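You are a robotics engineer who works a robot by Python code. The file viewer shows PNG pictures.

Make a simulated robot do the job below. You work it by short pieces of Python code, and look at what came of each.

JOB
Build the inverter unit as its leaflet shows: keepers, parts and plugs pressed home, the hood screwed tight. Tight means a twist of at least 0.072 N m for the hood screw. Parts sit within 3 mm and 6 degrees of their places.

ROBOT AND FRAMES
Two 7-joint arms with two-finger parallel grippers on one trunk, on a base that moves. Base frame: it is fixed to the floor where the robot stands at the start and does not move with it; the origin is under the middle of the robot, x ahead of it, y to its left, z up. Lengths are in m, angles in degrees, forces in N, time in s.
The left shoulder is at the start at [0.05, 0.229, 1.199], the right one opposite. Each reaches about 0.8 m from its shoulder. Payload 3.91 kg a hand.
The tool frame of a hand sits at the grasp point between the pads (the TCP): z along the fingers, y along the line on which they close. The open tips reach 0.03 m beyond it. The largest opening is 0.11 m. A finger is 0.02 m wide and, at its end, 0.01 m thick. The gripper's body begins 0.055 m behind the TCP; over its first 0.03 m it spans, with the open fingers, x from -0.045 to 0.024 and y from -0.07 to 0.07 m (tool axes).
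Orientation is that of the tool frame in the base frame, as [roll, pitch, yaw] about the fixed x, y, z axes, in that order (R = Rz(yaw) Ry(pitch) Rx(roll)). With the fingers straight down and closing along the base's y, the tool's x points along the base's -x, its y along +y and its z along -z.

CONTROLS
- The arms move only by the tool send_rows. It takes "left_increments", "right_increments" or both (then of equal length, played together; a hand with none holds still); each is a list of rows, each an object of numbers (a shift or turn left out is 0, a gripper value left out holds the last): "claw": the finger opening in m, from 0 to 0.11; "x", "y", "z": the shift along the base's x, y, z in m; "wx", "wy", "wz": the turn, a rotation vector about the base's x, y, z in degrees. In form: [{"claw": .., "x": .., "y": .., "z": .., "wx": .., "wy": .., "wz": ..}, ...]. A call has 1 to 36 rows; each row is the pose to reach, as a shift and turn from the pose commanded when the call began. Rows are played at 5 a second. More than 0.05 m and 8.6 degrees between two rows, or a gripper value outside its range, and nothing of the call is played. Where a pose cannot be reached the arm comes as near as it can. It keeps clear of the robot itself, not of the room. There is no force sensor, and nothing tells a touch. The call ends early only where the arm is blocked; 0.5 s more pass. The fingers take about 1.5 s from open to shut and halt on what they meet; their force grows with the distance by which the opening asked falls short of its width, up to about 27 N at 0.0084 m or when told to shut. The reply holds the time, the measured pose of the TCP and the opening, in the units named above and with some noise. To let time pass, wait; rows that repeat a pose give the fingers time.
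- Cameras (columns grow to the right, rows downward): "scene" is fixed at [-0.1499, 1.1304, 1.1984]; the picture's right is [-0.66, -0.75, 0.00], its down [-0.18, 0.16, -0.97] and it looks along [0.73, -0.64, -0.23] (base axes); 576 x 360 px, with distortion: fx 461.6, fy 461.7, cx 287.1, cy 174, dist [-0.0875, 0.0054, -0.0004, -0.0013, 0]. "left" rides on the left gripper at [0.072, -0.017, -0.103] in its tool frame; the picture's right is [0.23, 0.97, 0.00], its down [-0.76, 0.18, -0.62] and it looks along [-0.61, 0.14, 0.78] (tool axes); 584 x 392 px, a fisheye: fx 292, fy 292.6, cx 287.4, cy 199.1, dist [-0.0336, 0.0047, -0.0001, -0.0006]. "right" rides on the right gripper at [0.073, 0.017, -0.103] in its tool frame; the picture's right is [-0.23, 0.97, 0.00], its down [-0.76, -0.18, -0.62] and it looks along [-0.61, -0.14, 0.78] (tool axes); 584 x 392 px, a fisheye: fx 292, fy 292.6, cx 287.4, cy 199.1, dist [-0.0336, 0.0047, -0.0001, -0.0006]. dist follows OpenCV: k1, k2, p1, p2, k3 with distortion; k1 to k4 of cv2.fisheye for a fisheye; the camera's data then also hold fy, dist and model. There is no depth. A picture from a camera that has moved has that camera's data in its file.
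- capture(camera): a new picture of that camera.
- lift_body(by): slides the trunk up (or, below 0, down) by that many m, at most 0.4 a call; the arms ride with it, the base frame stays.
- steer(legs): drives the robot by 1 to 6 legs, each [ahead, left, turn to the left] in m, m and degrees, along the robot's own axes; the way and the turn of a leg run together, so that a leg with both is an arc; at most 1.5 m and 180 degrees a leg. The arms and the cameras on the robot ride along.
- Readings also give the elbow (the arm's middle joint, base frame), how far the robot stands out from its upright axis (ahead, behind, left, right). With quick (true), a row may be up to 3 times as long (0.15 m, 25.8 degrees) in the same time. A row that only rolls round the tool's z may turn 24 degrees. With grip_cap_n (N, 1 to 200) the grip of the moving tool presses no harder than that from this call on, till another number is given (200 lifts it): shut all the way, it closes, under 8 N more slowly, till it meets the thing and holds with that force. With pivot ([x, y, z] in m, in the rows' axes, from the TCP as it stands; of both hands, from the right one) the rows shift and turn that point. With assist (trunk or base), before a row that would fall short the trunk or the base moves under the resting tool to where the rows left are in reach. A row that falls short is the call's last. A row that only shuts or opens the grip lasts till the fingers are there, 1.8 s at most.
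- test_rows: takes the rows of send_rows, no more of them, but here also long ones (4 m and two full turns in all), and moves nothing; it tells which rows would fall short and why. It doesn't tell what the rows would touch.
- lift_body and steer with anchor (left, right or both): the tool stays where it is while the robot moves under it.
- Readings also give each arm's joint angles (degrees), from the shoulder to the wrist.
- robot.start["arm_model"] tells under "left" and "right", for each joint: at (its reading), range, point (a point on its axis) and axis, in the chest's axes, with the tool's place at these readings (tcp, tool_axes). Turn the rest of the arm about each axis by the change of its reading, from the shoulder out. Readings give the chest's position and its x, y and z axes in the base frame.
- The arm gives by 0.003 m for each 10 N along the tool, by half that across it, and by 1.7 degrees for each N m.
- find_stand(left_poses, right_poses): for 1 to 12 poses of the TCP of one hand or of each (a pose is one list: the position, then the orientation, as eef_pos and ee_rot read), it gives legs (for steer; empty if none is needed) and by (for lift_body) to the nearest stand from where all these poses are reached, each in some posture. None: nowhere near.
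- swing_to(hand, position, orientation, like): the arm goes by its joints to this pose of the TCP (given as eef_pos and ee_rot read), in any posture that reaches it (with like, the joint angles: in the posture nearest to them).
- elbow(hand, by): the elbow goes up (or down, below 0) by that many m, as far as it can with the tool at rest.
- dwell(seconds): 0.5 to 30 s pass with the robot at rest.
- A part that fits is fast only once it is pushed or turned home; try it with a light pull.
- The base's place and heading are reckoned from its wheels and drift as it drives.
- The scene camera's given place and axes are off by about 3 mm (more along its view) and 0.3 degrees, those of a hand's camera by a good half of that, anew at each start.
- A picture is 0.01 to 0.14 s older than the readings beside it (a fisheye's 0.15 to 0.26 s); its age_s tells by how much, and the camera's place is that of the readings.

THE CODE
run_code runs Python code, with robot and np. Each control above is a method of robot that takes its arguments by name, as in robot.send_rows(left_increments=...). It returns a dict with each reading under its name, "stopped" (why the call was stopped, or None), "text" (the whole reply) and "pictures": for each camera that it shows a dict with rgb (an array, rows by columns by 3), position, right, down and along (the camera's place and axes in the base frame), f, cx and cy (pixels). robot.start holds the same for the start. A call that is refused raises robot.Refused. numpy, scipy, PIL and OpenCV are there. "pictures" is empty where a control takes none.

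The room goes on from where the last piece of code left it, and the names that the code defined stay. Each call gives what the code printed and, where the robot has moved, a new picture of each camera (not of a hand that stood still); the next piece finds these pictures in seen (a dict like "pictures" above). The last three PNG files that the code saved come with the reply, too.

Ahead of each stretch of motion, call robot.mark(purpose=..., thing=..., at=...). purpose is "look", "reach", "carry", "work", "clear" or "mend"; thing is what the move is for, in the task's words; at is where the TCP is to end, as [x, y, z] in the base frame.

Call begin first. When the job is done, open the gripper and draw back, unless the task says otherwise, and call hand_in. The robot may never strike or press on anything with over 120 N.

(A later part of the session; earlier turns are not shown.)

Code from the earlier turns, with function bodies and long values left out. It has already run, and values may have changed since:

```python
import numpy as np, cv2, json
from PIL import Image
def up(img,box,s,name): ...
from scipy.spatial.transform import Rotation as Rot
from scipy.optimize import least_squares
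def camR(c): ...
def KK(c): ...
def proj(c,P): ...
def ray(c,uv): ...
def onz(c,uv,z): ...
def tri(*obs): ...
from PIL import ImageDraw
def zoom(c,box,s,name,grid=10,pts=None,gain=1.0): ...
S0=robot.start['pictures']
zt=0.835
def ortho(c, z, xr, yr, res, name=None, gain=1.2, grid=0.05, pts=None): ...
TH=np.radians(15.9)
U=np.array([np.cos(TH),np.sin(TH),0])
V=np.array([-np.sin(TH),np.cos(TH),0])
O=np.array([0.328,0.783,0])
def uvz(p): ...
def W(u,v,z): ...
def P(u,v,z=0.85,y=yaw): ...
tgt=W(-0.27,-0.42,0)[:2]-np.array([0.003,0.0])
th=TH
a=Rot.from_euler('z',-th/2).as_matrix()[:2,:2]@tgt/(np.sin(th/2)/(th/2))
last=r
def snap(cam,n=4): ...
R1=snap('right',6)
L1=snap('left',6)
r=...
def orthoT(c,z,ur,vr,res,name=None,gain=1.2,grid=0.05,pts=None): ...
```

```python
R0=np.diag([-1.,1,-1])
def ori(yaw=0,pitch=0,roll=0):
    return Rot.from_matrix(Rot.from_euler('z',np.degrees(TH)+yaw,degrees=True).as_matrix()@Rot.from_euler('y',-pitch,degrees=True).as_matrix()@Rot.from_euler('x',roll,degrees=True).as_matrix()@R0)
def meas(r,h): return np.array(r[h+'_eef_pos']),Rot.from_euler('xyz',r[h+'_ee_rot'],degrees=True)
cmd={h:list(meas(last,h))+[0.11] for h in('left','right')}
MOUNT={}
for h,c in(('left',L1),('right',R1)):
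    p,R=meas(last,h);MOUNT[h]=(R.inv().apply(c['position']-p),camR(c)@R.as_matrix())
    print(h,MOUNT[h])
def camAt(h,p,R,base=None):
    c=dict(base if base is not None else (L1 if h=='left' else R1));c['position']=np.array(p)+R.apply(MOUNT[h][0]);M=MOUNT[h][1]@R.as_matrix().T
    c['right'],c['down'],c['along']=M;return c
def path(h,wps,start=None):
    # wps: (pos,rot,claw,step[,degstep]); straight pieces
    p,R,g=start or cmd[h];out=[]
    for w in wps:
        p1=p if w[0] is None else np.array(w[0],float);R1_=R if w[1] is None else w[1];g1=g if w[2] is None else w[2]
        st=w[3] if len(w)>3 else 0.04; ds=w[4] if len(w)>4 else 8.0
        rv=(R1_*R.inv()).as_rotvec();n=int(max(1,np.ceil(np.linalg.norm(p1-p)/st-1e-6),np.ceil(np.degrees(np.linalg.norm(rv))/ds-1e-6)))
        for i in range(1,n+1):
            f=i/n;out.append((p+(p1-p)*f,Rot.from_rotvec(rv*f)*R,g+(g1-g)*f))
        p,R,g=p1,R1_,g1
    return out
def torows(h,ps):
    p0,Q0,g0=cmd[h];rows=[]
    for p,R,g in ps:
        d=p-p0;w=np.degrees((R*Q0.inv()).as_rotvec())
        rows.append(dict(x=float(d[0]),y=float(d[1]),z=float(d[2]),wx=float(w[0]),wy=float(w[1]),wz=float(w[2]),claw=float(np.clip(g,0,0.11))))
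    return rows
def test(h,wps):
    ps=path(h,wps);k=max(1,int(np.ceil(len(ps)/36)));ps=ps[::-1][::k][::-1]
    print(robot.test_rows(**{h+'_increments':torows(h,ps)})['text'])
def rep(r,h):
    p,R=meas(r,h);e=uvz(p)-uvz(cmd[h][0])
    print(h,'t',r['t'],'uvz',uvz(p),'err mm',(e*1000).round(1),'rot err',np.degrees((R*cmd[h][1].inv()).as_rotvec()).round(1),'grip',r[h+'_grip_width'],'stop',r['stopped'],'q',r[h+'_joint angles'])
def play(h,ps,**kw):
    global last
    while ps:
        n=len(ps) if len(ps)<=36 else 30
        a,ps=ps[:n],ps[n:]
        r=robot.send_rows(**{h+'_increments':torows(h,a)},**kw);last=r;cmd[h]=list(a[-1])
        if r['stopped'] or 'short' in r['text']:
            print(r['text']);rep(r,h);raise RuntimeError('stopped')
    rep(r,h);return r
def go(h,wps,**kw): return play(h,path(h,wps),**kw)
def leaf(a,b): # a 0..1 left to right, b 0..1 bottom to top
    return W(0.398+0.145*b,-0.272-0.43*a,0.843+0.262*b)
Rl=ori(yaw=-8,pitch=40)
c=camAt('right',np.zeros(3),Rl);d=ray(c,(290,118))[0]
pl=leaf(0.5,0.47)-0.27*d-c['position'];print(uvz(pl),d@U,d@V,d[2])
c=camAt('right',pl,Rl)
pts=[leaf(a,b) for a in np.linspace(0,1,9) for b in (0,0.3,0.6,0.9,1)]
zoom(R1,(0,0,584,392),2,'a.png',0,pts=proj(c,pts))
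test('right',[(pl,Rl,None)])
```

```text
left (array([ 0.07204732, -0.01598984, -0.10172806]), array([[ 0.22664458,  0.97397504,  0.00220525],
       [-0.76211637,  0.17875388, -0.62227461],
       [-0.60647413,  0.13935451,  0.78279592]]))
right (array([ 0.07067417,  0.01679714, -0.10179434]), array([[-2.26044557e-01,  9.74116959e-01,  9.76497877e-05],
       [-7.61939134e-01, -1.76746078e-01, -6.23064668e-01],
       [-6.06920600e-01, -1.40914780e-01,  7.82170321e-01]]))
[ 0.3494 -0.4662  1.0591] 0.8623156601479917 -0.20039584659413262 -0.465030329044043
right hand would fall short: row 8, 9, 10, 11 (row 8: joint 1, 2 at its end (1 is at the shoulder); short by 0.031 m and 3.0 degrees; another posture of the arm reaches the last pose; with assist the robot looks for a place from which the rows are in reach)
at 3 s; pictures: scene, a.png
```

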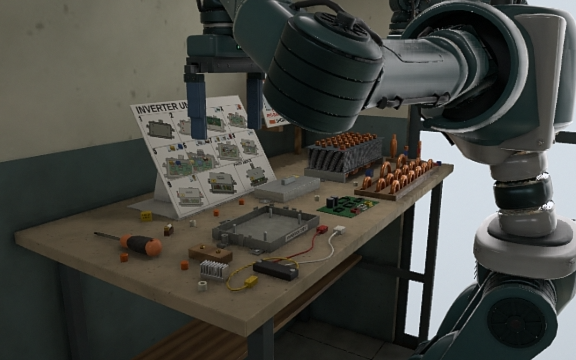

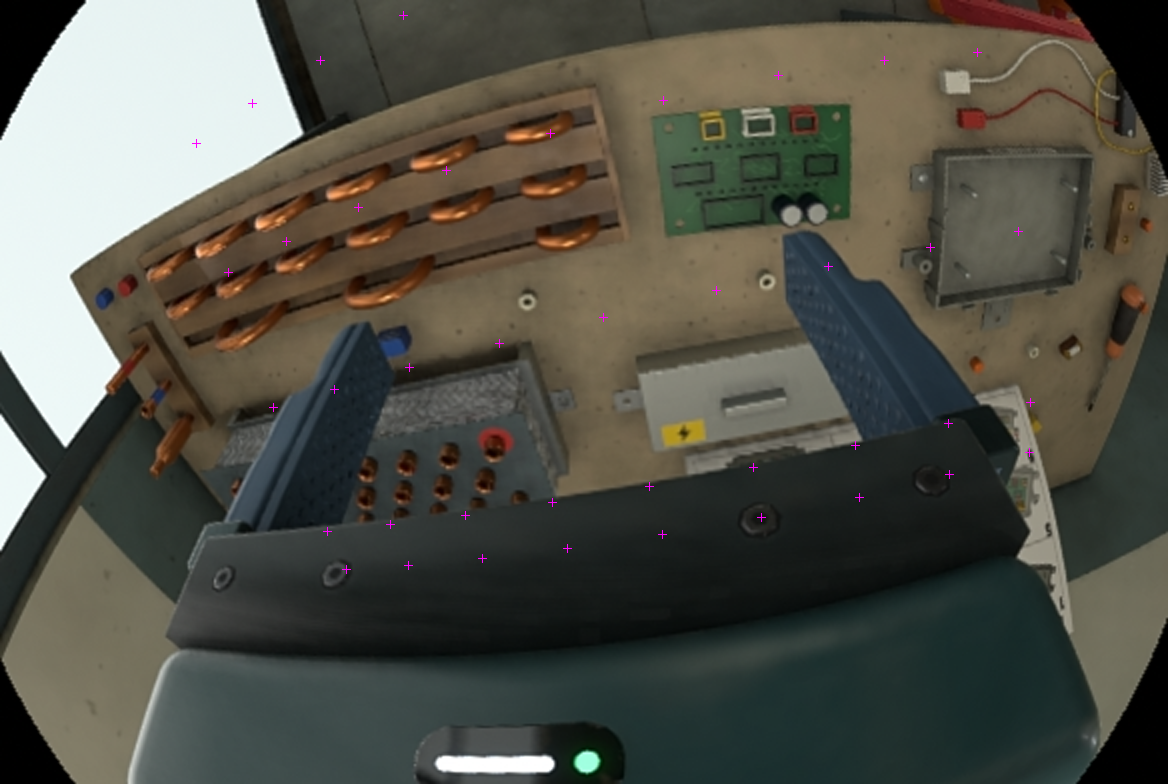

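```python
AM=robot.start['arm_model']
def fk(h,q,chest=None):
    m=AM[h];R=np.eye(3);t=np.zeros(3);pts=[]
    for i in range(7):
        a=np.array(m['axis'][i]);a=a/np.linalg.norm(a);p=np.array(m['point'][i]);pts.append(R@p+t)
        Ri=Rot.from_rotvec(a*np.radians(q[i]-m['at'][i])).as_matrix();t=R@(p-Ri@p)+t;R=R@Ri
    P=R@np.array(m['tcp'])+t;Q=R@np.array(m['tool_axes']).T
    cp,cR=chest or CH
    return cp+cR@P,Rot.from_matrix(cR@Q),cp+np.array(pts)@cR.T
def chestof(r): return (np.array(r['chest position']),Rot.from_matrix(np.array(r['chest axes']).T).as_matrix())
CH=chestof(last)
for h in('left','right'):
    p,R,pts=fk(h,last[h+'_joint angles']);print(p,R.as_euler('xyz',degrees=True),last[h+'_eef_pos'],pts[3])
def ik(h,p,R,q0,chest=None,wmid=0.02):
    rg=np.array(AM[h]['range']);mid=rg.mean(1);hw=(rg[:,1]-rg[:,0])/2
    def f(q):
        P,Q,pts=fk(h,q,chest)
        return np.r_[(P-p)*100,(Q*R.inv()).as_rotvec()*20,wmid*((q-mid)/hw)**3*3]
    r=least_squares(f,np.clip(q0,rg[:,0]+1,rg[:,1]-1),bounds=(rg[:,0],rg[:,1]),max_nfev=60)
    return r.x.round(0),round(float(np.linalg.norm(r.fun[:6])),2)
rng=np.random.default_rng(0)
def allik(h,p,R,chest=None,n=14):
    rg=np.array(AM[h]['range']);out=[]
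    for i in range(n):
        q,e=ik(h,p,R,rng.uniform(rg[:,0],rg[:,1]),chest)
        if e<0.1 and not any(np.abs(q-o).max()<25 for o in out): out.append(q)
    return out
for dz in (0,-0.1):
    ch=(CH[0]+[0,0,dz],CH[1])
    for h,p,R in[('right',pl,Rl),('right',W(0.19,-0.4,0.87),ori()),('left',W(0.19,-0.27,0.87),ori())]:
        print(dz,h,uvz(p))
        for q in allik(h,p,R,ch): print('   ',q,uvz(fk(h,q,ch)[2][3]))
print(uvz(CH[0]))
```

```text
[0.37925365 0.75503984 1.13396165] [ 1.79893911e+02 -2.24123561e-02 -1.63994892e+02] [0.3803, 0.7541, 1.1346] [0.12083134 0.8341849  1.19277169]
[0.55692196 0.09413122 1.17168324] [ 1.79939080e+02  3.83634754e-02 -1.64151565e+02] [0.5553, 0.0937, 1.1721] [ 0.39913412 -0.16193986  1.35178645]
0 right [ 0.3494 -0.4662  1.0591]
    [ 101.   12. -105.   78.   63.  -71.   82.] [ 0.0779 -0.7053  1.2526]
    [  92.   13.  -92.   78. -127.   78. -103.] [ 0.0817 -0.71    1.209 ]
    [ 62.   1. -44.  78.  12. -97.  49.] [ 0.056  -0.6512  1.066 ]
    [ 84.  13. -80.  78.  44. -84.  72.] [ 0.0805 -0.7102  1.1704]
0 right [ 0.19 -0.4   0.87]
    [ 67.   6. -84.  75.  67. -87.  68.] [ 0.0619 -0.6723  1.0797]
    [  42.   -6.  -45.   75.   26. -109.   48.] [-0.0089 -0.6133  0.9804]
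    [  79.    5. -101.   75.  -98.   76. -108.] [ 0.0794 -0.6671  1.136 ]
    [  95.   -2. -126.   75.  -73.   57. -110.] [ 0.0843 -0.6327  1.2143]
0 left [ 0.19 -0.27  0.87]
    [ 73.  37. -93.  95.  76. -79.  59.] [ 0.0225 -0.0311  1.1223]
    [  93.   33. -120.   95.  -90.   62. -119.] [ 0.0441 -0.0474  1.2033]
-0.1 right [ 0.3494 -0.4662  1.0591]
    [ 93.  11. -74.  74.  50. -91.  65.] [ 0.0826 -0.7     1.1207]
    [  72.   -3.  -38.   74.   14. -105.   44.] [ 0.074  -0.6312  1.0185]
    [ 118.    9. -113.   74.   83.  -68.   76.] [ 0.0518 -0.6901  1.2373]
    [ 111.   11. -102.   74. -107.   75. -106.] [ 0.0643 -0.6997  1.2056]
    [  64.  -19.  -15.   74.  164.  105. -156.] [ 0.0456 -0.5539  0.9886]
-0.1 right [ 0.19 -0.4   0.87]
    [ 115.   -5. -133.   81.  129.  -56.   63.] [ 0.0597 -0.6181  1.2167]
    [ 76.   7. -78.  81.  75. -97.  72.] [ 0.0772 -0.6781  1.028 ]
-0.1 left [ 0.19 -0.27  0.87]
    [  69.   37.  -69.  100.   75. -100.   58.] [ 0.0188 -0.03    1.0131]
    [  93.   39. -101.  100.  -89.   81. -119.] [ 0.0276 -0.0219  1.1086]
[-0.275  -0.431   1.1989]
at 3 s; pictures: none, as the robot has not moved
```

```python
robot.mark(purpose='reach',thing='inverter unit parts on the table',at=[0.62,0.11,1.09])
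r=robot.steer(legs=[[0.065,0,0]]);print(r['stopped'],r['robot x, y, heading'])
r=robot.lift_body(by=-0.08);print(r['text']);last=r;CH=chestof(r);print(uvz(CH[0]))
cmd={h:list(meas(last,h))+[0.11] for h in('left','right')}
Rl=ori(yaw=3,pitch=40)
c=camAt('right',np.zeros(3),Rl);d=ray(c,(285,108))[0]
pl=leaf(0.48,0.47)-0.28*d-c['position'];print(uvz(pl),d@U,d@V,d[2])
q,e=ik('right',pl,Rl,[110,25,-105,90,-105,75,-105]);print(q,e,uvz(fk('right',q)[2][3]))
```

```text
None [0.2452, 0.3122, 15.7]
t: 6.1
left_eef_pos: [0.4422, 0.7716, 1.0545]
left_ee_rot: [179.9, -0.1, -164.1]
left_grip_width: 0.1102
left_joint angles: [55.9, 84.8, -28.2, 120.8, 102.5, -115.2, 37.2]
left_elbow: [0.1835, 0.8536, 1.1135]
right_eef_pos: [0.6168, 0.1113, 1.0916]
right_ee_rot: [179.9, 0.1, -164.3]
right_grip_width: 0.1099
right_joint angles: [-6.1, 118.4, 29.8, 126.4, -54.3, 89.6, -134.5]
right_elbow: [0.4579, -0.1447, 1.2736]
trunk travel left (down, up): [-0.339, 0.164]
robot x, y, heading: [0.2455, 0.3123, 15.7]
stands out: [0.365, 0.295, 0.601, 0.571]
chest position: [0.2422, 0.3103, 1.1183]
chest axes: [[0.962, 0.2729, 0.0001], [-0.2729, 0.962, 0.0001], [-0.0001, -0.0001, 1.0]]
[-0.212  -0.4311  1.1183]
[ 0.3438 -0.477   1.0728] 0.8665493295529121 -0.042386286743856395 -0.49728830887811876
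[ 113.   23. -100.   97. -108.   74. -105.] 0.0 [ 0.1087 -0.7635  1.2297]
at 6 s; pictures: scene, right, left
```

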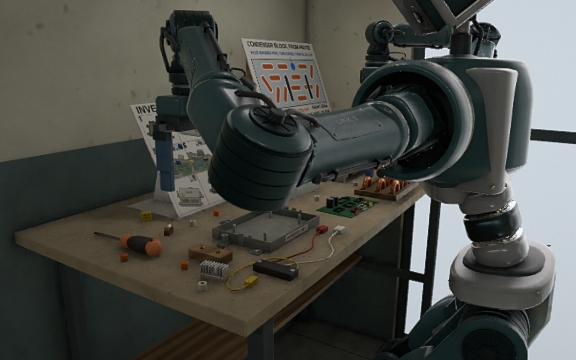

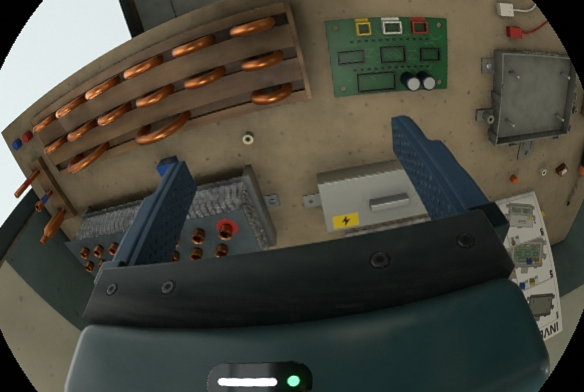

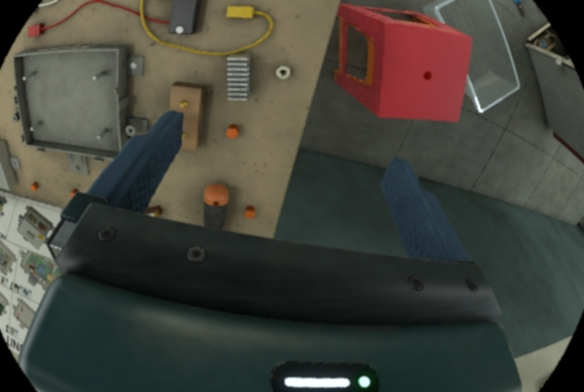

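```python
R2=snap('right',4);L2=snap('left',4)
q0=np.array(last['right_joint angles'])
for f in np.linspace(0,1,11):
    p,R,pts=fk('right',q0+(q-q0)*f);print(round(f,1),uvz(p),uvz(pts[3]),uvz(pts[5]),R.as_matrix()[:,2].round(2))
```

```text
0.0 [ 0.094  -0.7259  1.0919] [-0.1287 -0.9282  1.2717] [ 0.0937 -0.7261  1.2819] [ 0.  0. -1.]
0.1 [ 0.1135 -0.7629  1.0867] [-0.1543 -0.9517  1.2254] [ 0.0924 -0.7867  1.274 ] [ 0.07  0.15 -0.99]
0.2 [ 0.1352 -0.7842  1.0705] [-0.1593 -0.9659  1.1734] [ 0.0974 -0.8299  1.2511] [ 0.13  0.29 -0.95]
0.3 [ 0.1632 -0.7845  1.0491] [-0.1433 -0.9702  1.1242] [ 0.1144 -0.8491  1.221 ] [ 0.15  0.4  -0.9 ]
0.4 [ 0.1973 -0.7622  1.0299] [-0.109  -0.9645  1.0857] [ 0.1432 -0.8414  1.1939] [ 0.16  0.48 -0.86]
0.5 [ 0.2333 -0.72    1.0186] [-0.0618 -0.9491  1.064 ] [ 0.178  -0.8077  1.1778] [ 0.15  0.52 -0.84]
0.6 [ 0.2656 -0.6644  1.017 ] [-0.0092 -0.9248  1.0627] [ 0.21   -0.7527  1.1758] [ 0.15  0.53 -0.84]
0.7 [ 0.2909 -0.6043  1.0234] [ 0.0408 -0.8926  1.0823] [ 0.2312 -0.6839  1.1853] [ 0.19  0.49 -0.85]
0.8 [ 0.3096 -0.5488  1.0349] [ 0.0806 -0.854   1.1204] [ 0.2381 -0.6104  1.1998] [ 0.27  0.42 -0.87]
0.9 [ 0.3259 -0.5056  1.0511] [ 0.1044 -0.8104  1.1717] [ 0.2326 -0.5415  1.2127] [ 0.42  0.32 -0.85]
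1.0 [ 0.3445 -0.4788  1.0761] [ 0.1087 -0.7635  1.2297] [ 0.2215 -0.4849  1.2208] [ 0.61  0.21 -0.76]
at 6 s; pictures: none, as the robot has not moved
```

```python
def swing(h,p,R,like):
    global last
    r=robot.swing_to(hand=h,position=[float(x) for x in p],orientation=[float(x) for x in R.as_euler('xyz',degrees=True)],like=[float(x) for x in like]);last=r
    cmd[h][0]=np.array(p,float);cmd[h][1]=R;rep(r,h);return r
def mark(purpose,thing,at): robot.mark(purpose=purpose,thing=thing,at=[round(float(x),4) for x in at])
mark('look','leaflet',pl)
r=swing('right',pl,Rl,q);print(r['text'])
R3=snap('right',8)
def leafview(c,name,ar=(-0.03,1.03),br=(-0.03,1.03),res=0.0003,gain=1.1):
    A,B=np.meshgrid(np.arange(ar[0],ar[1],res/0.43),np.arange(br[1],br[0],-res/0.30))
    o=leaf(0,0);P=o+A.reshape(-1,1)*(leaf(1,0)-o)+B.reshape(-1,1)*(leaf(0,1)-o)
    uv=proj(c,P).astype(np.float32).reshape(*A.shape,2)
    a=cv2.remap(c['rgb'],uv[...,0],uv[...,1],cv2.INTER_LANCZOS4);a=(255*(a/255.)**(1/gain)).clip(0,255).astype(np.uint8)
    Image.fromarray(a).save(name)
leafview(R3,'a.png')
```

```text
right t 10.5 uvz [ 0.3427 -0.4761  1.0725] err mm [-1.1  0.9 -0.3] rot err [0.1 0.  0.1] grip 0.1099 stop None q [111.9, 23.0, -99.0, 97.0, -108.5, 74.6, -104.9]
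t: 10.5
left_eef_pos: [0.4423, 0.7715, 1.054]
left_ee_rot: [179.9, -0.1, -164.1]
left_grip_width: 0.1102
left_joint angles: [56.6, 85.0, -29.1, 120.9, 102.5, -115.0, 37.1]
left_elbow: [0.1843, 0.8517, 1.1144]
right_eef_pos: [0.788, 0.419, 1.0725]
right_ee_rot: [179.9, 40.0, -161.1]
right_grip_width: 0.1099
right_joint angles: [111.9, 23.0, -99.0, 97.0, -108.5, 74.6, -104.9]
right_elbow: [0.6452, 0.0789, 1.2224]
trunk travel left (down, up): [-0.339, 0.164]
robot x, y, heading: [0.2455, 0.3123, 15.7]
stands out: [0.586, 0.295, 0.601, 0.392]
chest position: [0.2424, 0.3102, 1.1184]
chest axes: [[0.962, 0.2729, 0.0], [-0.2729, 0.962, 0.0001], [0.0001, -0.0001, 1.0]]
at 11 s; pictures: scene, right, a.png
```

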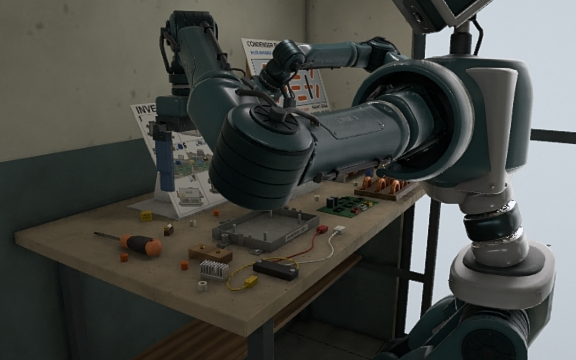

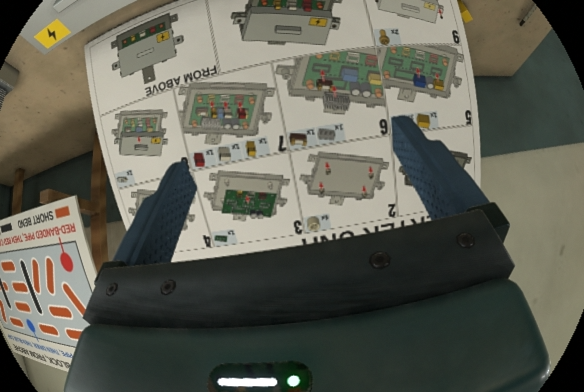

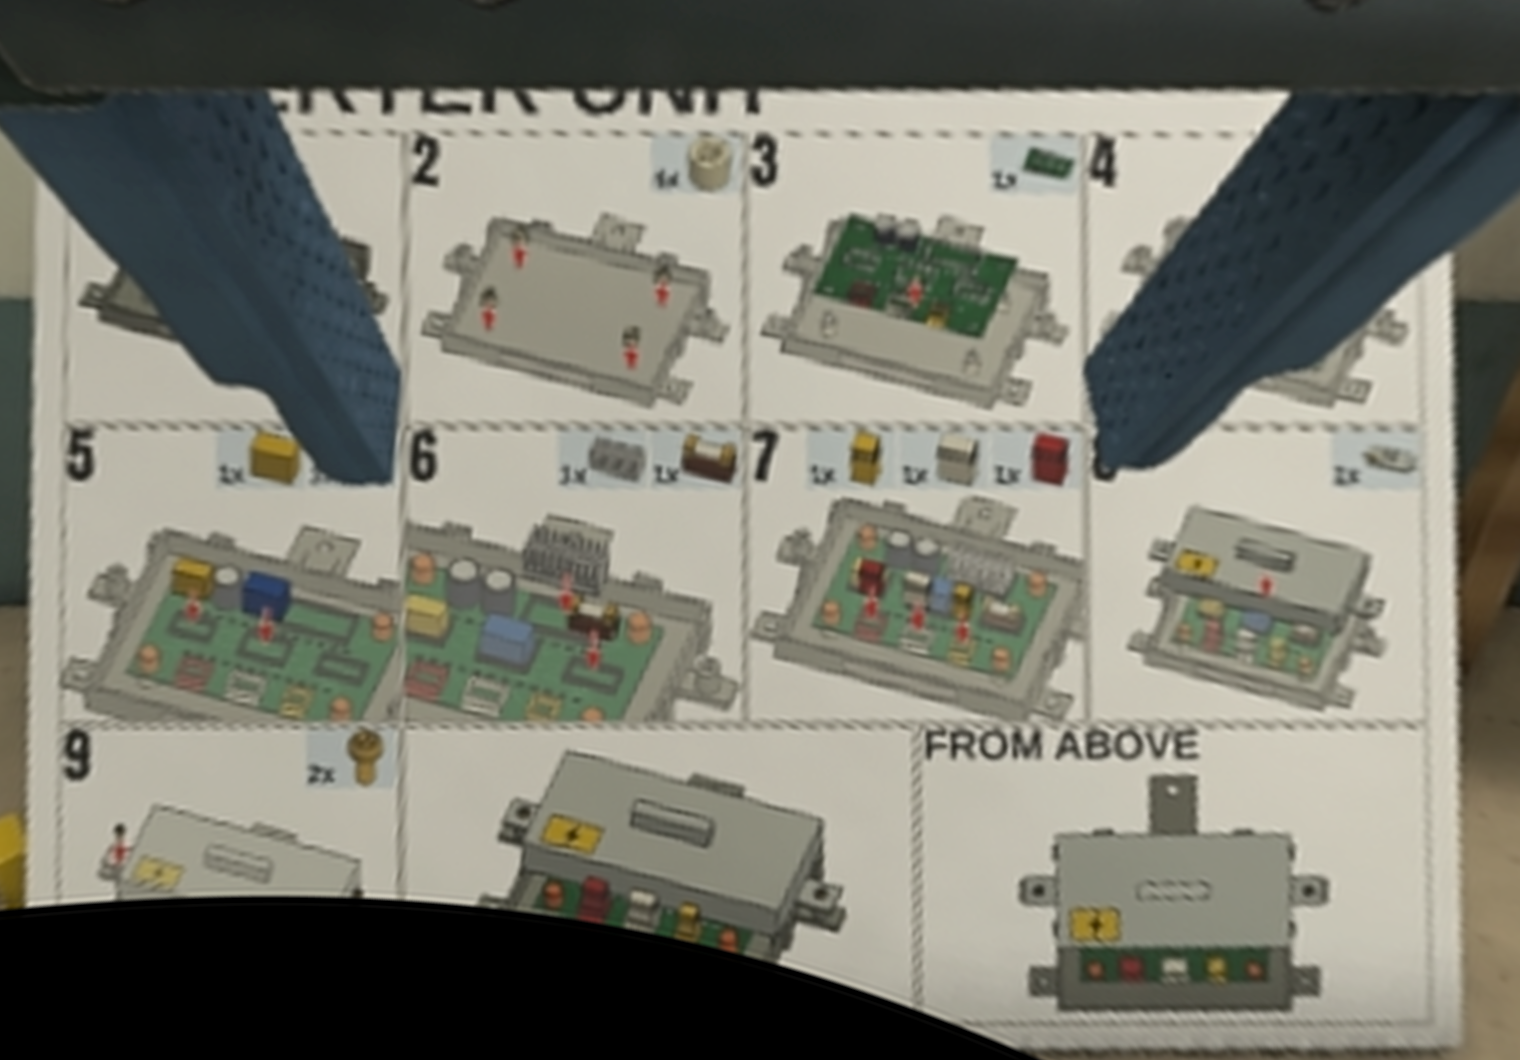

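```python
leafview(R3,'a.png',(0,0.5),(0.27,0.62),0.00014)
leafview(R3,'b.png',(0.48,1.0),(0.27,0.62),0.00014)
leafview(R3,'c.png',(0.0,1.0),(-0.02,0.32),0.00027)
```

```text
at 11 s; pictures: a.png, b.png, c.png
```

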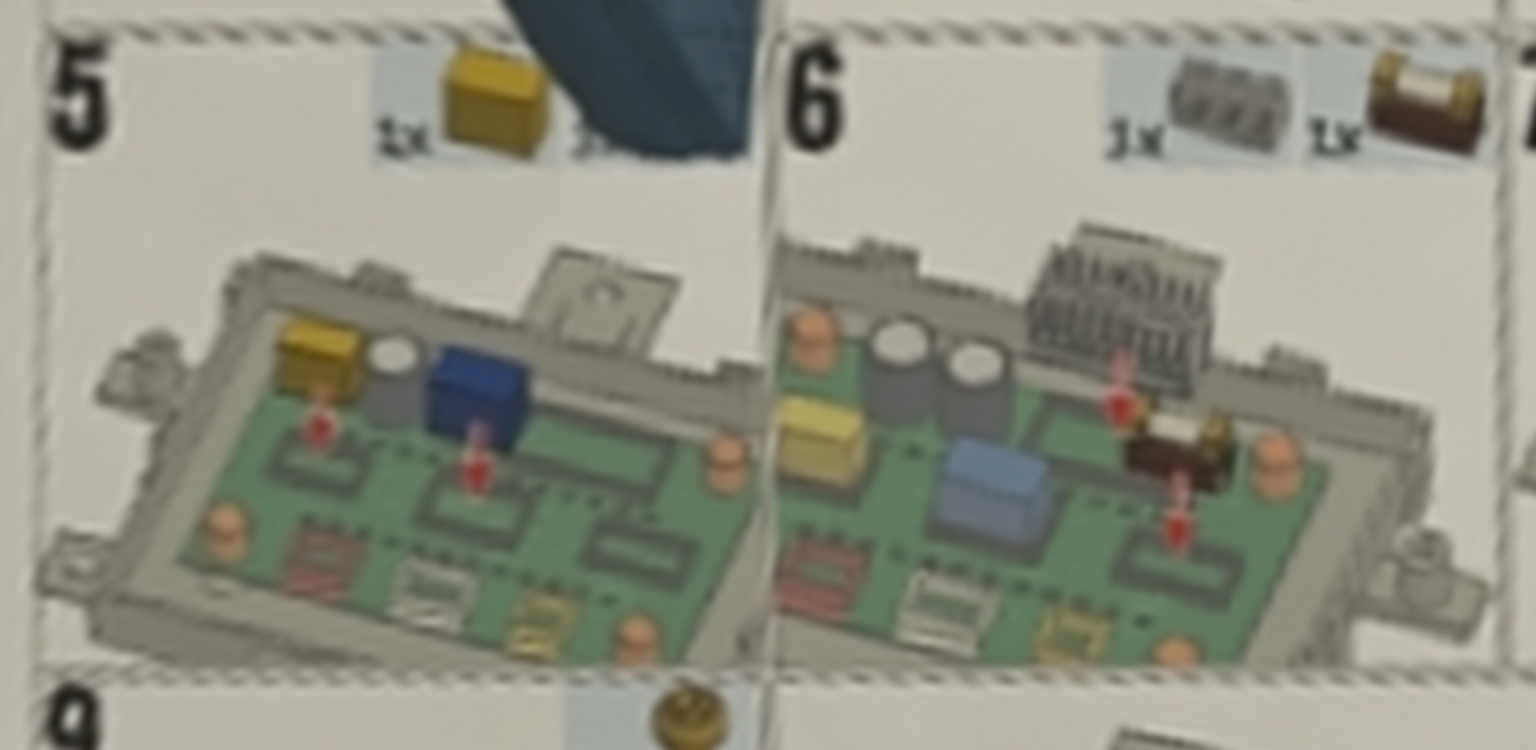

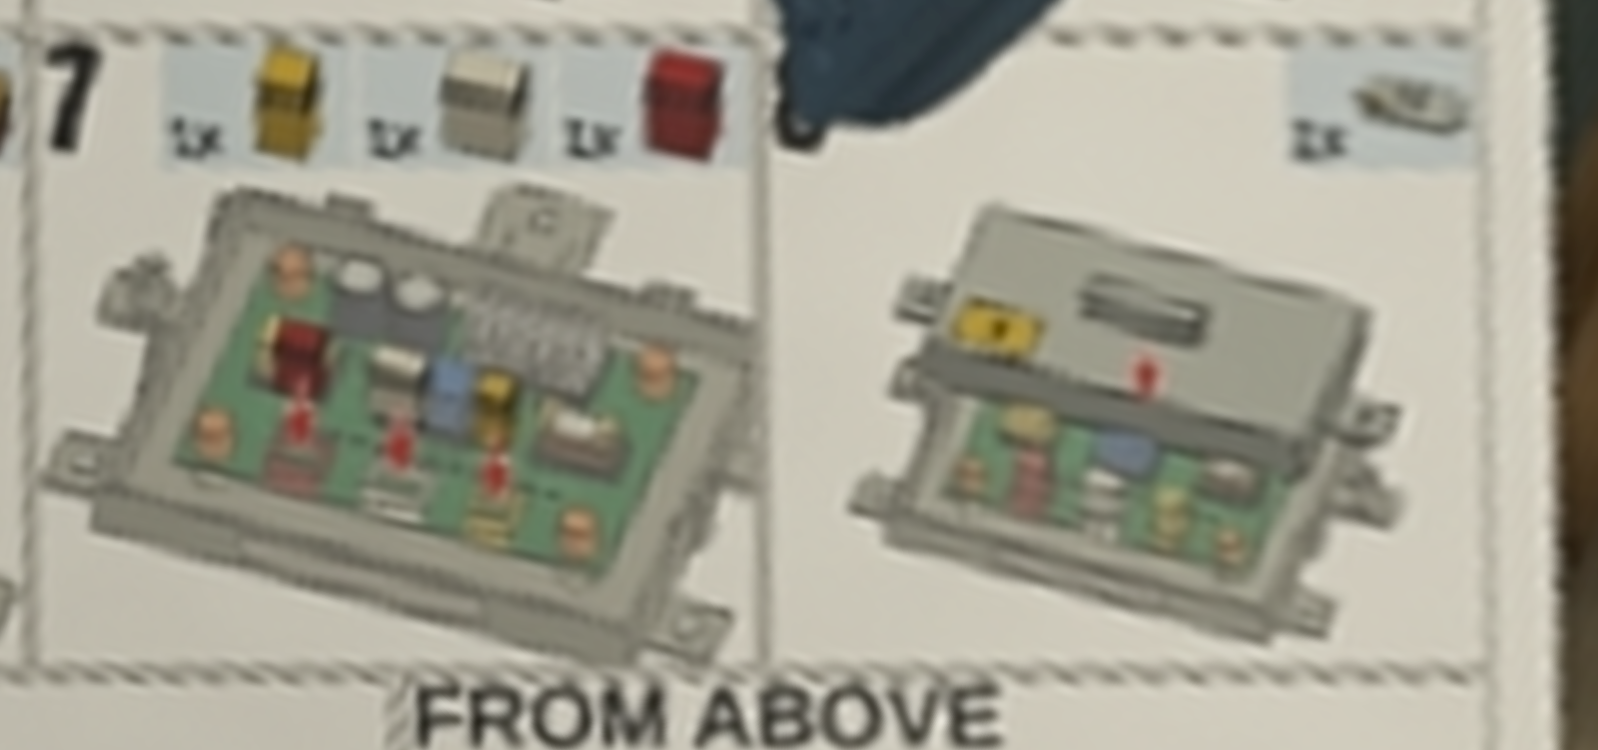

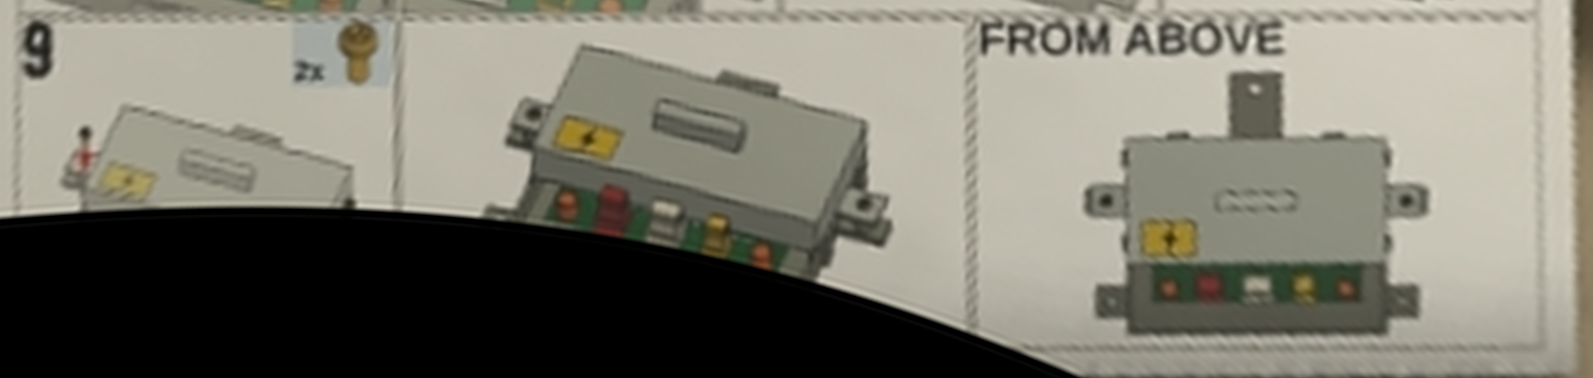

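```python
def toolpose(c,h,r): return meas(r,h)
# nominal mounts from the description, refined by averaging readings
acc={'left':[],'right':[]}
for h,c,r in(('left',S0['left'],robot.start),('right',S0['right'],robot.start),('right',R3,last)):
    p,R=meas(r,h);print(h,R.inv().apply(c['position']-p).round(4),(camR(c)@R.as_matrix()).round(3).tolist())
def mk(right,along):
    a=np.array(along,float);a/=np.linalg.norm(a);r=np.array(right,float);r-=a*(r@a);r/=np.linalg.norm(r);return np.array([r,np.cross(a,r),a])
MOUNT={'left':(np.array([0.0722,-0.0168,-0.103]),mk([0.2270,0.9739,0],[-0.6075,0.1416,0.7816])),'right':(np.array([0.0725,0.0169,-0.103]),mk([-0.2270,0.9739,0],[-0.6075,-0.1416,0.7816]))}
def toolcam(h): return camAt(h,np.zeros(3),Rot.identity())
def tips(w): return [[x,s*(w/2+t),z] for s in(-1,1) for x in(-.01,.01) for t in(0,.01) for z in(0.03,)]+[[x,s*w/2,z] for s in(-1,1) for x in(-.01,.01) for z in(0.015,0.0,-0.015)]
zoom(R2,(100,100,500,290),4,'a.png',20,pts=proj(toolcam('right'),tips(0.11)),gain=1.6)
zoom(L2,(80,100,480,290),4,'b.png',20,pts=proj(toolcam('left'),tips(0.11)),gain=1.6)
```

```text
left [ 0.072  -0.0156 -0.1029] [[0.23, 0.973, 0.001], [-0.761, 0.18, -0.623], [-0.607, 0.142, 0.782]]
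right [ 0.071   0.0159 -0.103 ] [[-0.226, 0.974, 0.001], [-0.761, -0.176, -0.625], [-0.608, -0.142, 0.781]]
right [ 0.0715  0.0156 -0.1022] [[-0.228, 0.974, -0.002], [-0.761, -0.179, -0.623], [-0.607, -0.141, 0.782]]
at 11 s; pictures: a.png, b.png
```

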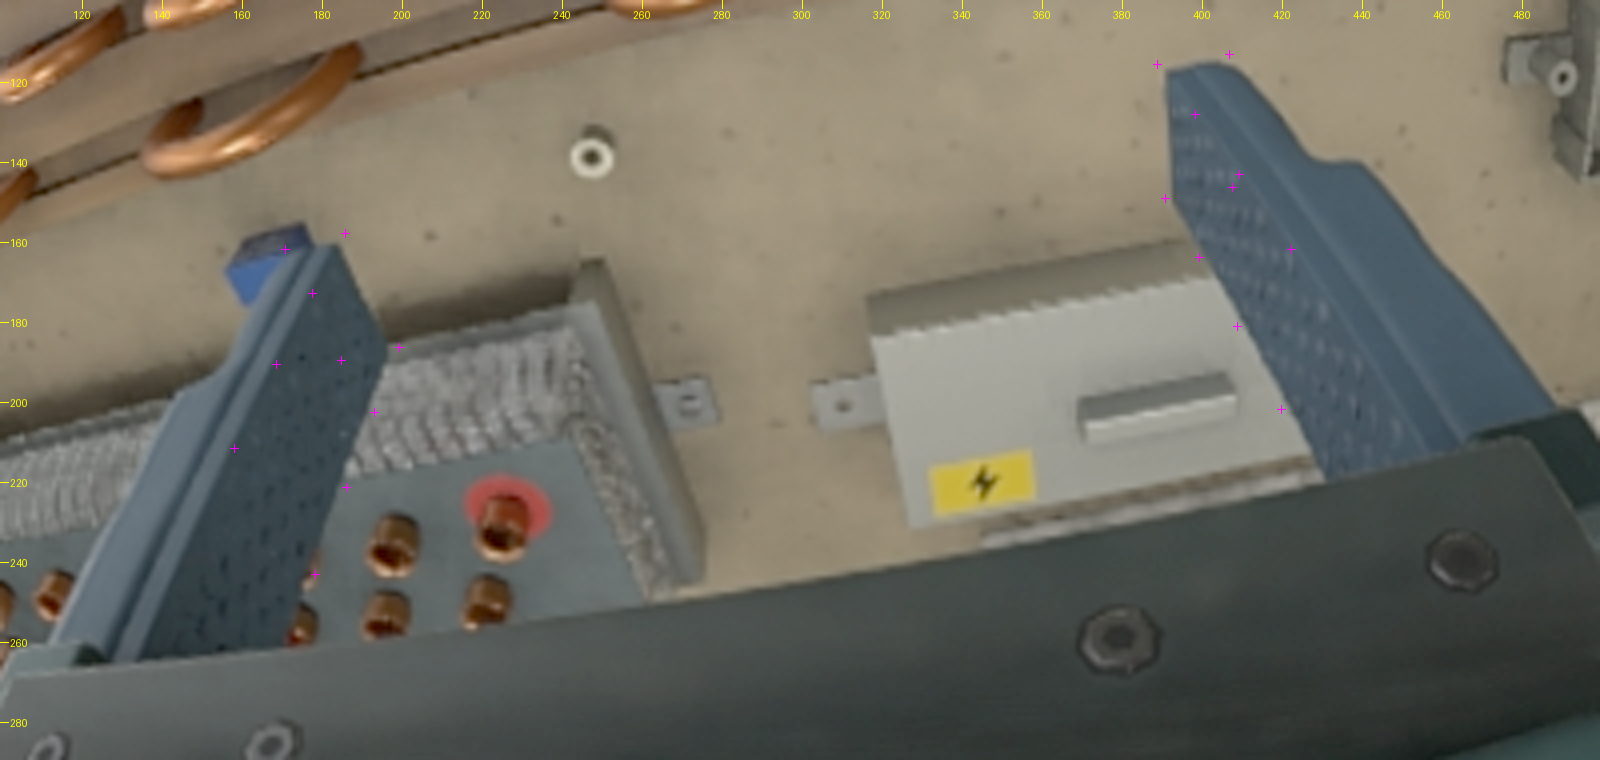

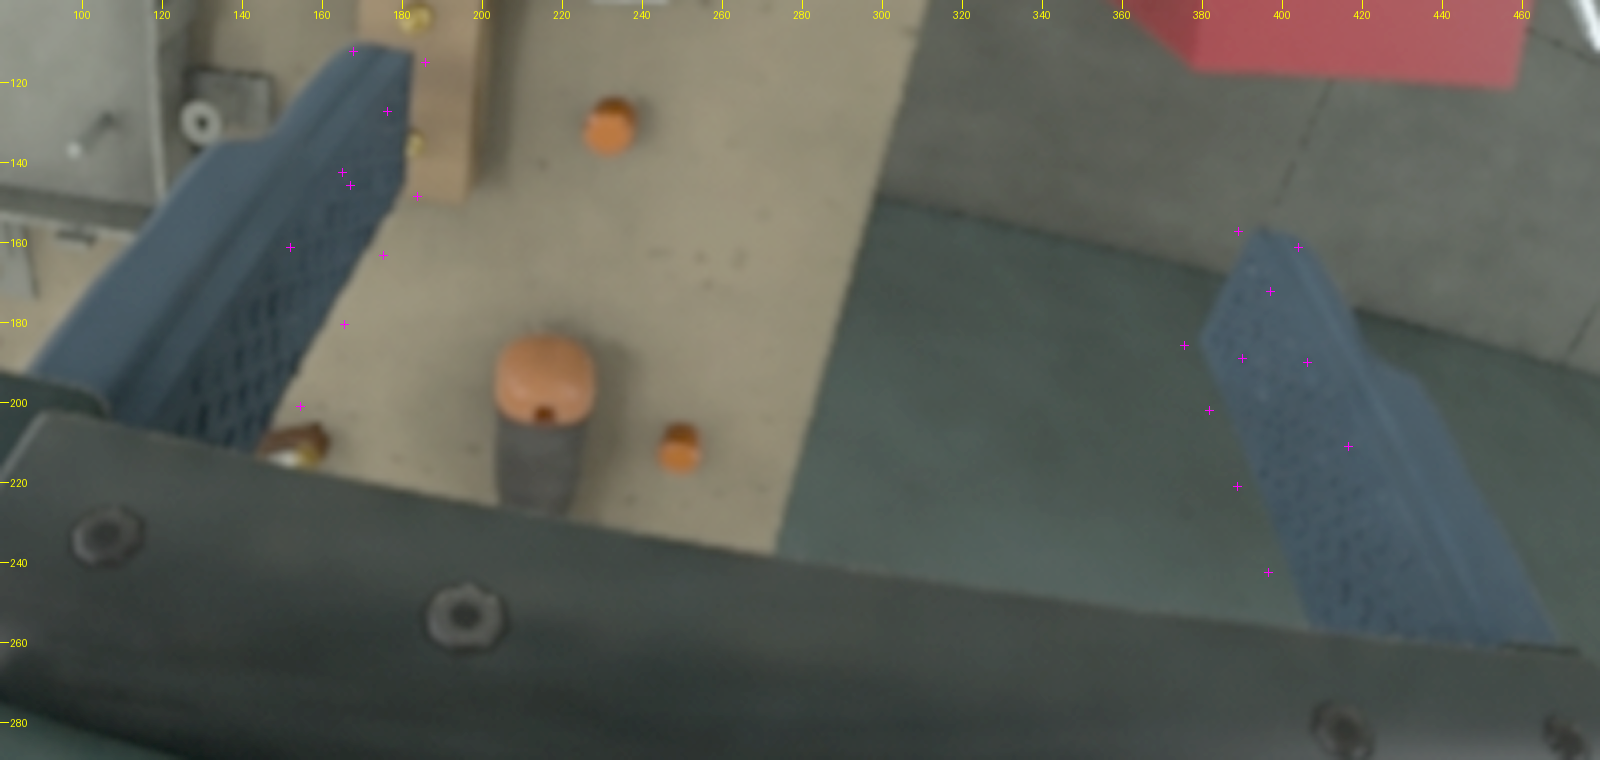

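```python
def blob(c,uv,rad=6,kind='dark'):
    img=c['rgb'].astype(float);u,v=uv
    for it in range(4):
        x0,y0=int(round(u))-rad,int(round(v))-rad;a=img[y0:y0+2*rad+1,x0:x0+2*rad+1]
        g=a.mean(2)
        if kind=='dark': w=np.clip((g.max()+g.min())/2-g,0,None)
        elif kind=='bright': w=np.clip(g-(g.max()+np.median(g))/2,0,None)
        elif kind=='orange': g=a[...,0]-a[...,2];w=np.clip(g-(g.max()+g.min())/2,0,None)
        Y,X=np.mgrid[y0:y0+2*rad+1,x0:x0+2*rad+1];w=w*(np.hypot(X-u,Y-v)<=rad)
        u,v=(w*X).sum()/w.sum(),(w*Y).sum()/w.sum()
    return np.array([u,v])
def T(*obs):
    p,e=tri(*obs);return uvz(p),e
b1=blob(R1,(263.7,150.5),3);b2=blob(R2,(247.4,139),3);print('spacer B',T((R1,b1),(R2,b2)))
zoom(R2,(320,0,584,200),5,'a.png',20,gain=1.3);zoom(L2,(0,0,300,230),5,'b.png',20,gain=1.3)
```

```text
spacer B (array([ 0.1835, -0.8024,  0.8425]), array([-0.1,  0.2,  0.1, -0.1]))
at 11 s; pictures: a.png, b.png
```

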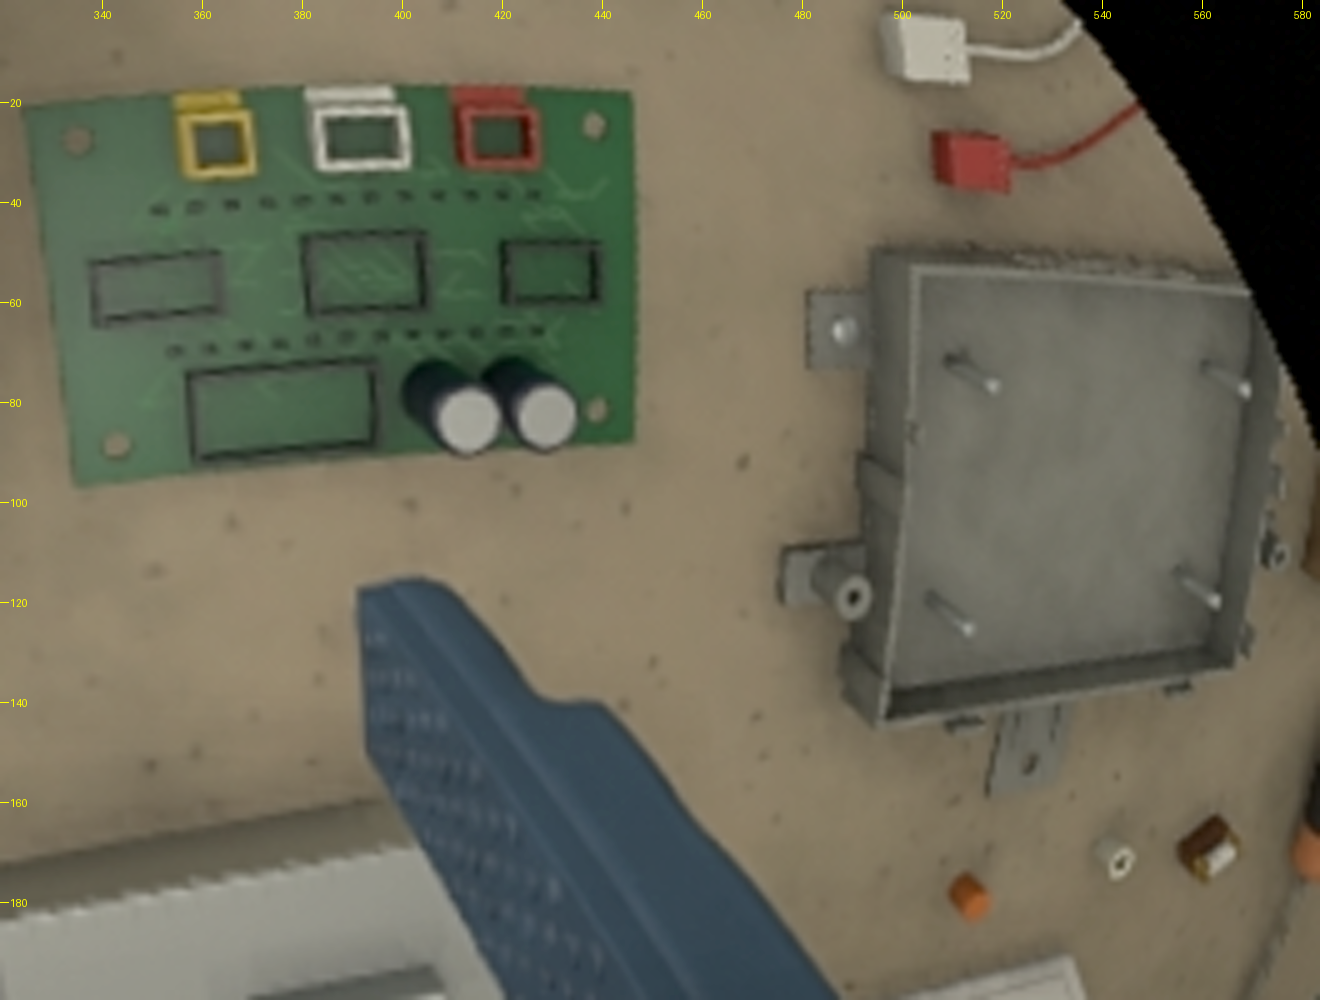

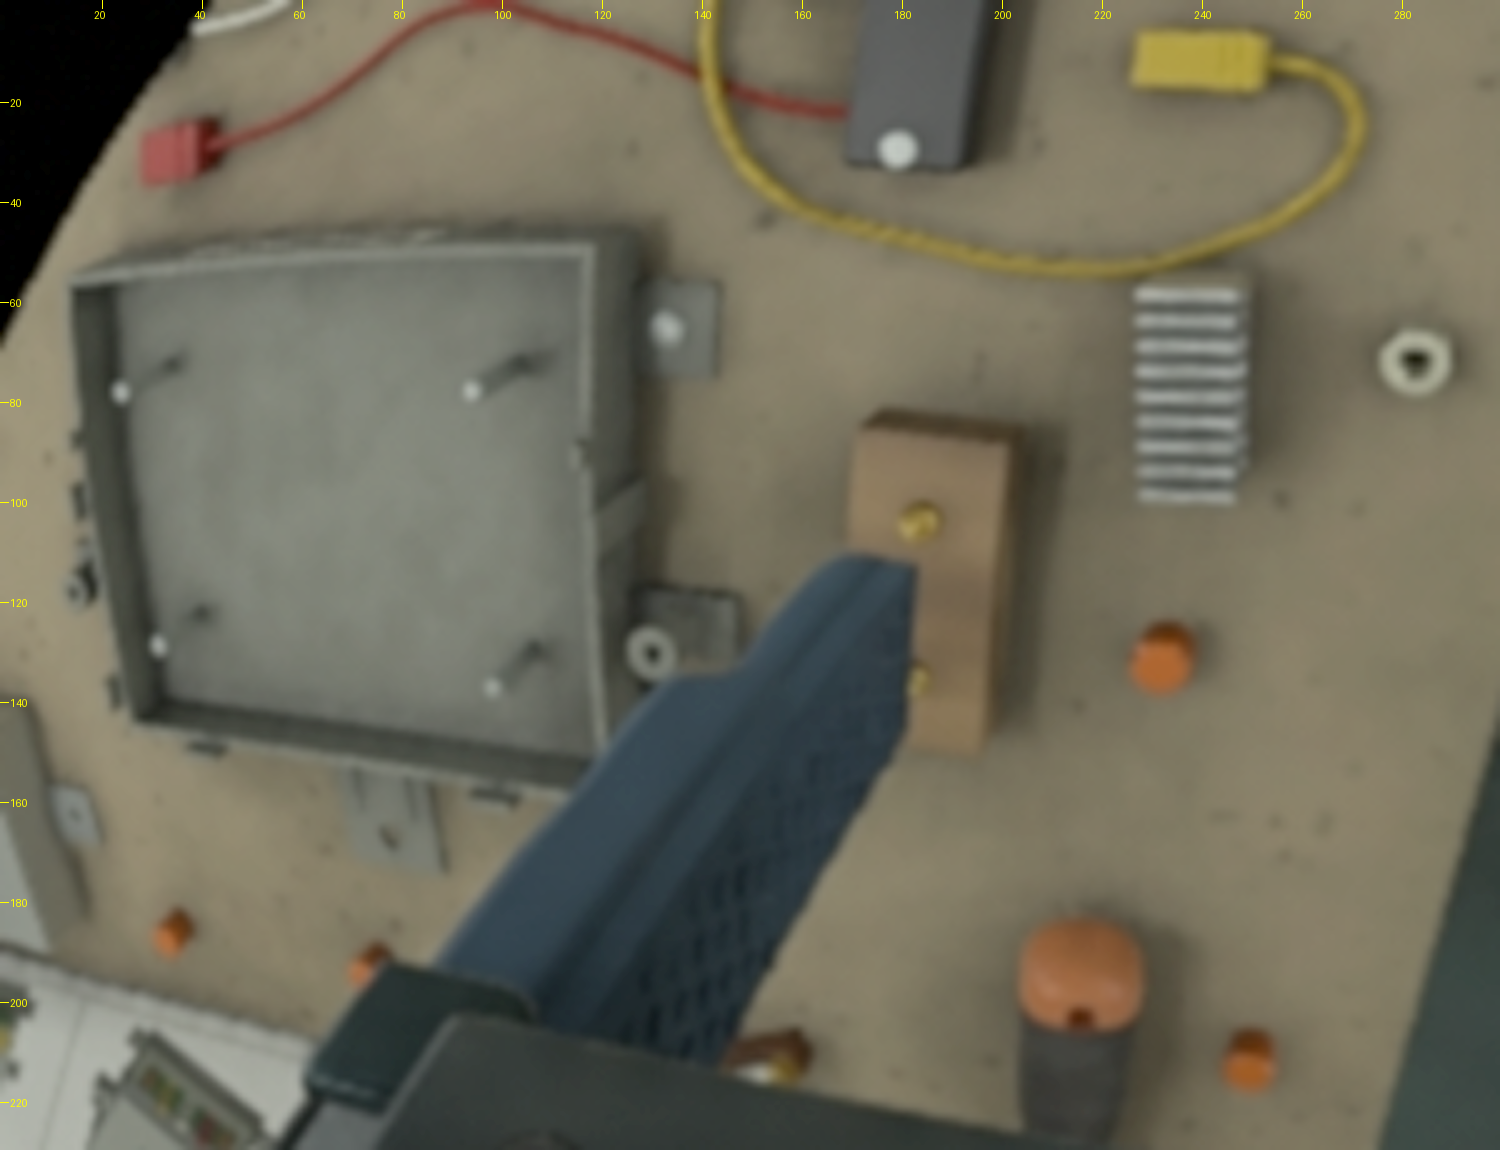

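```python
for n,a,b in [('FR',(518,76.3),(23.8,77.7)),('FL',(568.4,77),(93.7,77.6)),('BR',(513,125.3),(31.3,128.5)),('BL',(562.4,119.6),(98,137))]:
    print(n,T((R2,blob(R2,a,3,'bright')),(L2,blob(L2,b,3,'bright'))))
for n,a,b in [('FRb',(510,71),(34.5,72)),('BRb',(506,119.5),(39.8,122)),('FLb',(560.5,73),(103.5,72.5)),('bossR',(490,118.8),(14.8,118)),('bossL',(575,110.5),(130,130)),('tab corner',(517.3,158.5),(70.5,172)),('tab corner2',(531,156.3),(88.5,173.8)),('rim FR',(502.5,53),(14.5,56)),('rim BR',(496.5,144),(26.5,143.5))]:
    print(n,T((R2,a),(L2,b)))
for z in(0.83,0.835,0.84):
    print(z,[uvz(onz(R2,p,z))[:2] for p in[(335,27.3),(438.3,24.4),(342.8,88.3),(438.8,81.3)]])
```

```text
FR (array([ 0.1372, -0.4022,  0.8684]), array([-0. , -0.6,  0. ,  0.5]))
FL (array([ 0.1365, -0.2661,  0.8679]), array([ 0. , -0.5, -0. ,  0.4]))
BR (array([ 0.2169, -0.4019,  0.8679]), array([-0. , -0.3, -0. ,  0.3]))
BL (array([ 0.2163, -0.2658,  0.8678]), array([-0. , -0.1, -0. ,  0.1]))
FRb (array([ 0.1361, -0.4002,  0.846 ]), array([-0. , -0.4,  0. ,  0.4]))
BRb (array([ 0.2169, -0.4013,  0.8469]), array([-0.1, -0.5, -0. ,  0.4]))
FLb (array([ 0.1365, -0.2654,  0.8461]), array([ 0. , -0.5, -0. ,  0.4]))
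bossR (array([ 0.2044, -0.4491,  0.8626]), array([-0. , -0.2, -0. ,  0.2]))
bossL (array([ 0.2034, -0.2179,  0.8615]), array([-0. , -0.1, -0. ,  0.1]))
tab corner (array([ 0.3017, -0.3519,  0.8445]), array([ 0.1,  0.5,  0.1, -0.5]))
tab corner2 (array([ 0.3007, -0.3135,  0.8437]), array([-0.1, -0.6, -0.1,  0.5]))
rim FR (array([ 0.1046, -0.4301,  0.8617]), array([ 0. , -0.2,  0. ,  0.2]))
rim BR (array([ 0.2486, -0.4296,  0.8636]), array([-0.1, -0.6, -0.1,  0.6]))
0.83 [array([ 0.0628, -0.6591]), array([ 0.0706, -0.5186]), array([ 0.1453, -0.6638]), array([ 0.1528, -0.5239])]
0.835 [array([ 0.0623, -0.6598]), array([ 0.0699, -0.5212]), array([ 0.1436, -0.6644]), array([ 0.1511, -0.5264])]
0.84 [array([ 0.0617, -0.6605]), array([ 0.0693, -0.5238]), array([ 0.1419, -0.665 ]), array([ 0.1493, -0.5289])]
at 11 s; pictures: none, as the robot has not moved
```

```python
L3=snap('left',2);print(L2['position'],L3['position'],L2['along'],L3['along'],L2['right'],L3['right'],np.abs(L3['rs'][0]['pictures']['left']['rgb'].astype(int)-L3['rs'][1]['pictures']['left']['rgb']).mean())
zt=0.840
def UV(c,uv,z): return uvz(onz(c,uv,z))
A=UV(R1,blob(R1,(383.3,140.7),3),0.852);B=UV(R2,b2,0.852);print(A,B)
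def look(h,n=4):
    c=snap(h,n);c.pop('rs');c['cmd']=list(cmd[h]);c['h']=h;c['r']={k:v for k,v in last.items() if k!='pictures'};LOG.append(c)
    n_=camAt(h,cmd[h][0],cmd[h][1]);print('  view',len(LOG)-1,'cam-cmd mm',((uvz(c['position'])-uvz(n_['position']))*1000).round(1),'deg',np.degrees(Rot.from_matrix(camR(c).T@camR(n_)).as_rotvec()).round(2))
    return c
LOG=[]
p=W(A[0],A[1],0.95);mark('reach','spacer',p)
go('right',[(p,ori(),0.04)])
c=look('right')
```

```text
[0.3781 0.7359 1.1568] [0.3782 0.7358 1.1563] [ 0.5458  0.3019 -0.7817] [ 0.5456  0.3018 -0.7818] [-4.844e-01  8.748e-01 -4.000e-04] [-4.841e-01  8.749e-01 -2.000e-04] 3.561330782312925
[ 0.2022 -0.6002  0.852 ] [ 0.1794 -0.8     0.852 ]
right t 12.3 uvz [ 0.2023 -0.6002  0.9501] err mm [0.1 0.  0.1] rot err [-0.  -0.   0.1] grip 0.0399 stop None q [103.8, 44.8, -102.1, 112.9, -81.9, 84.2, -113.5]
  view 0 cam-cmd mm [1.2 1.3 1.5] deg [-0.03  0.    0.13]
at 12 s; pictures: scene, right
```

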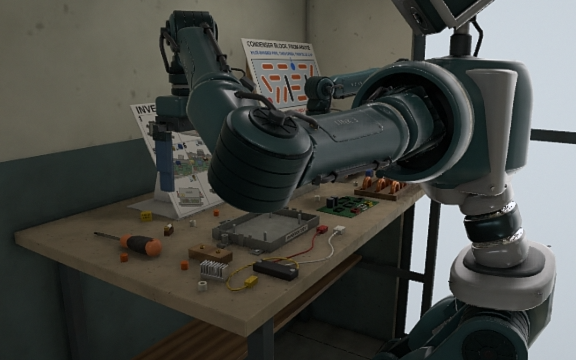

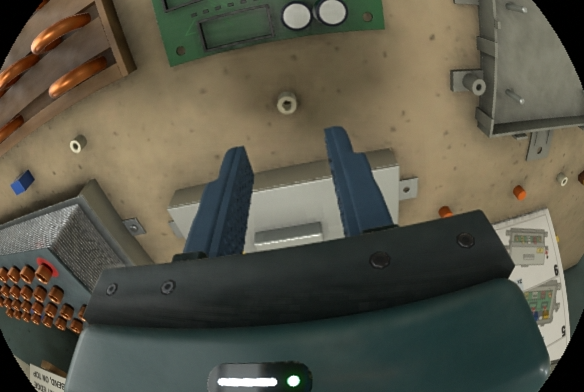

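```python
c=LOG[0];c2=snap('right',4)
for k in(c,seen['right'],c2): print(uvz(k['position']),k['along'],k['right'],k['age_s'])
print(uvz(camAt('right',*meas(last,'right'))['position']),uvz(camAt('right',*cmd['right'][:2])['position']))
print(uvz(fk('right',last['right_joint angles'],chestof(last))[0]))
zoom(c2,(210,80,370,200),9,'a.png',10,pts=proj(toolcam('right'),tips(0.04)),gain=1.3)
```

```text
[ 0.1309 -0.582   1.0545] [ 0.6229  0.0312 -0.7817] [-5.080e-02  9.988e-01 -5.000e-04] 0.222
[ 0.1309 -0.582   1.0545] [ 0.6229  0.0312 -0.7817] [-5.080e-02  9.988e-01 -5.000e-04] 0.222
[ 0.1309 -0.582   1.0545] [ 0.6229  0.0312 -0.7817] [-5.080e-02  9.988e-01 -5.000e-04] 0.222
[ 0.1298 -0.5834  1.0531] [ 0.1297 -0.5833  1.053 ]
[ 0.2034 -0.5986  0.9502]
at 12 s; pictures: a.png
```

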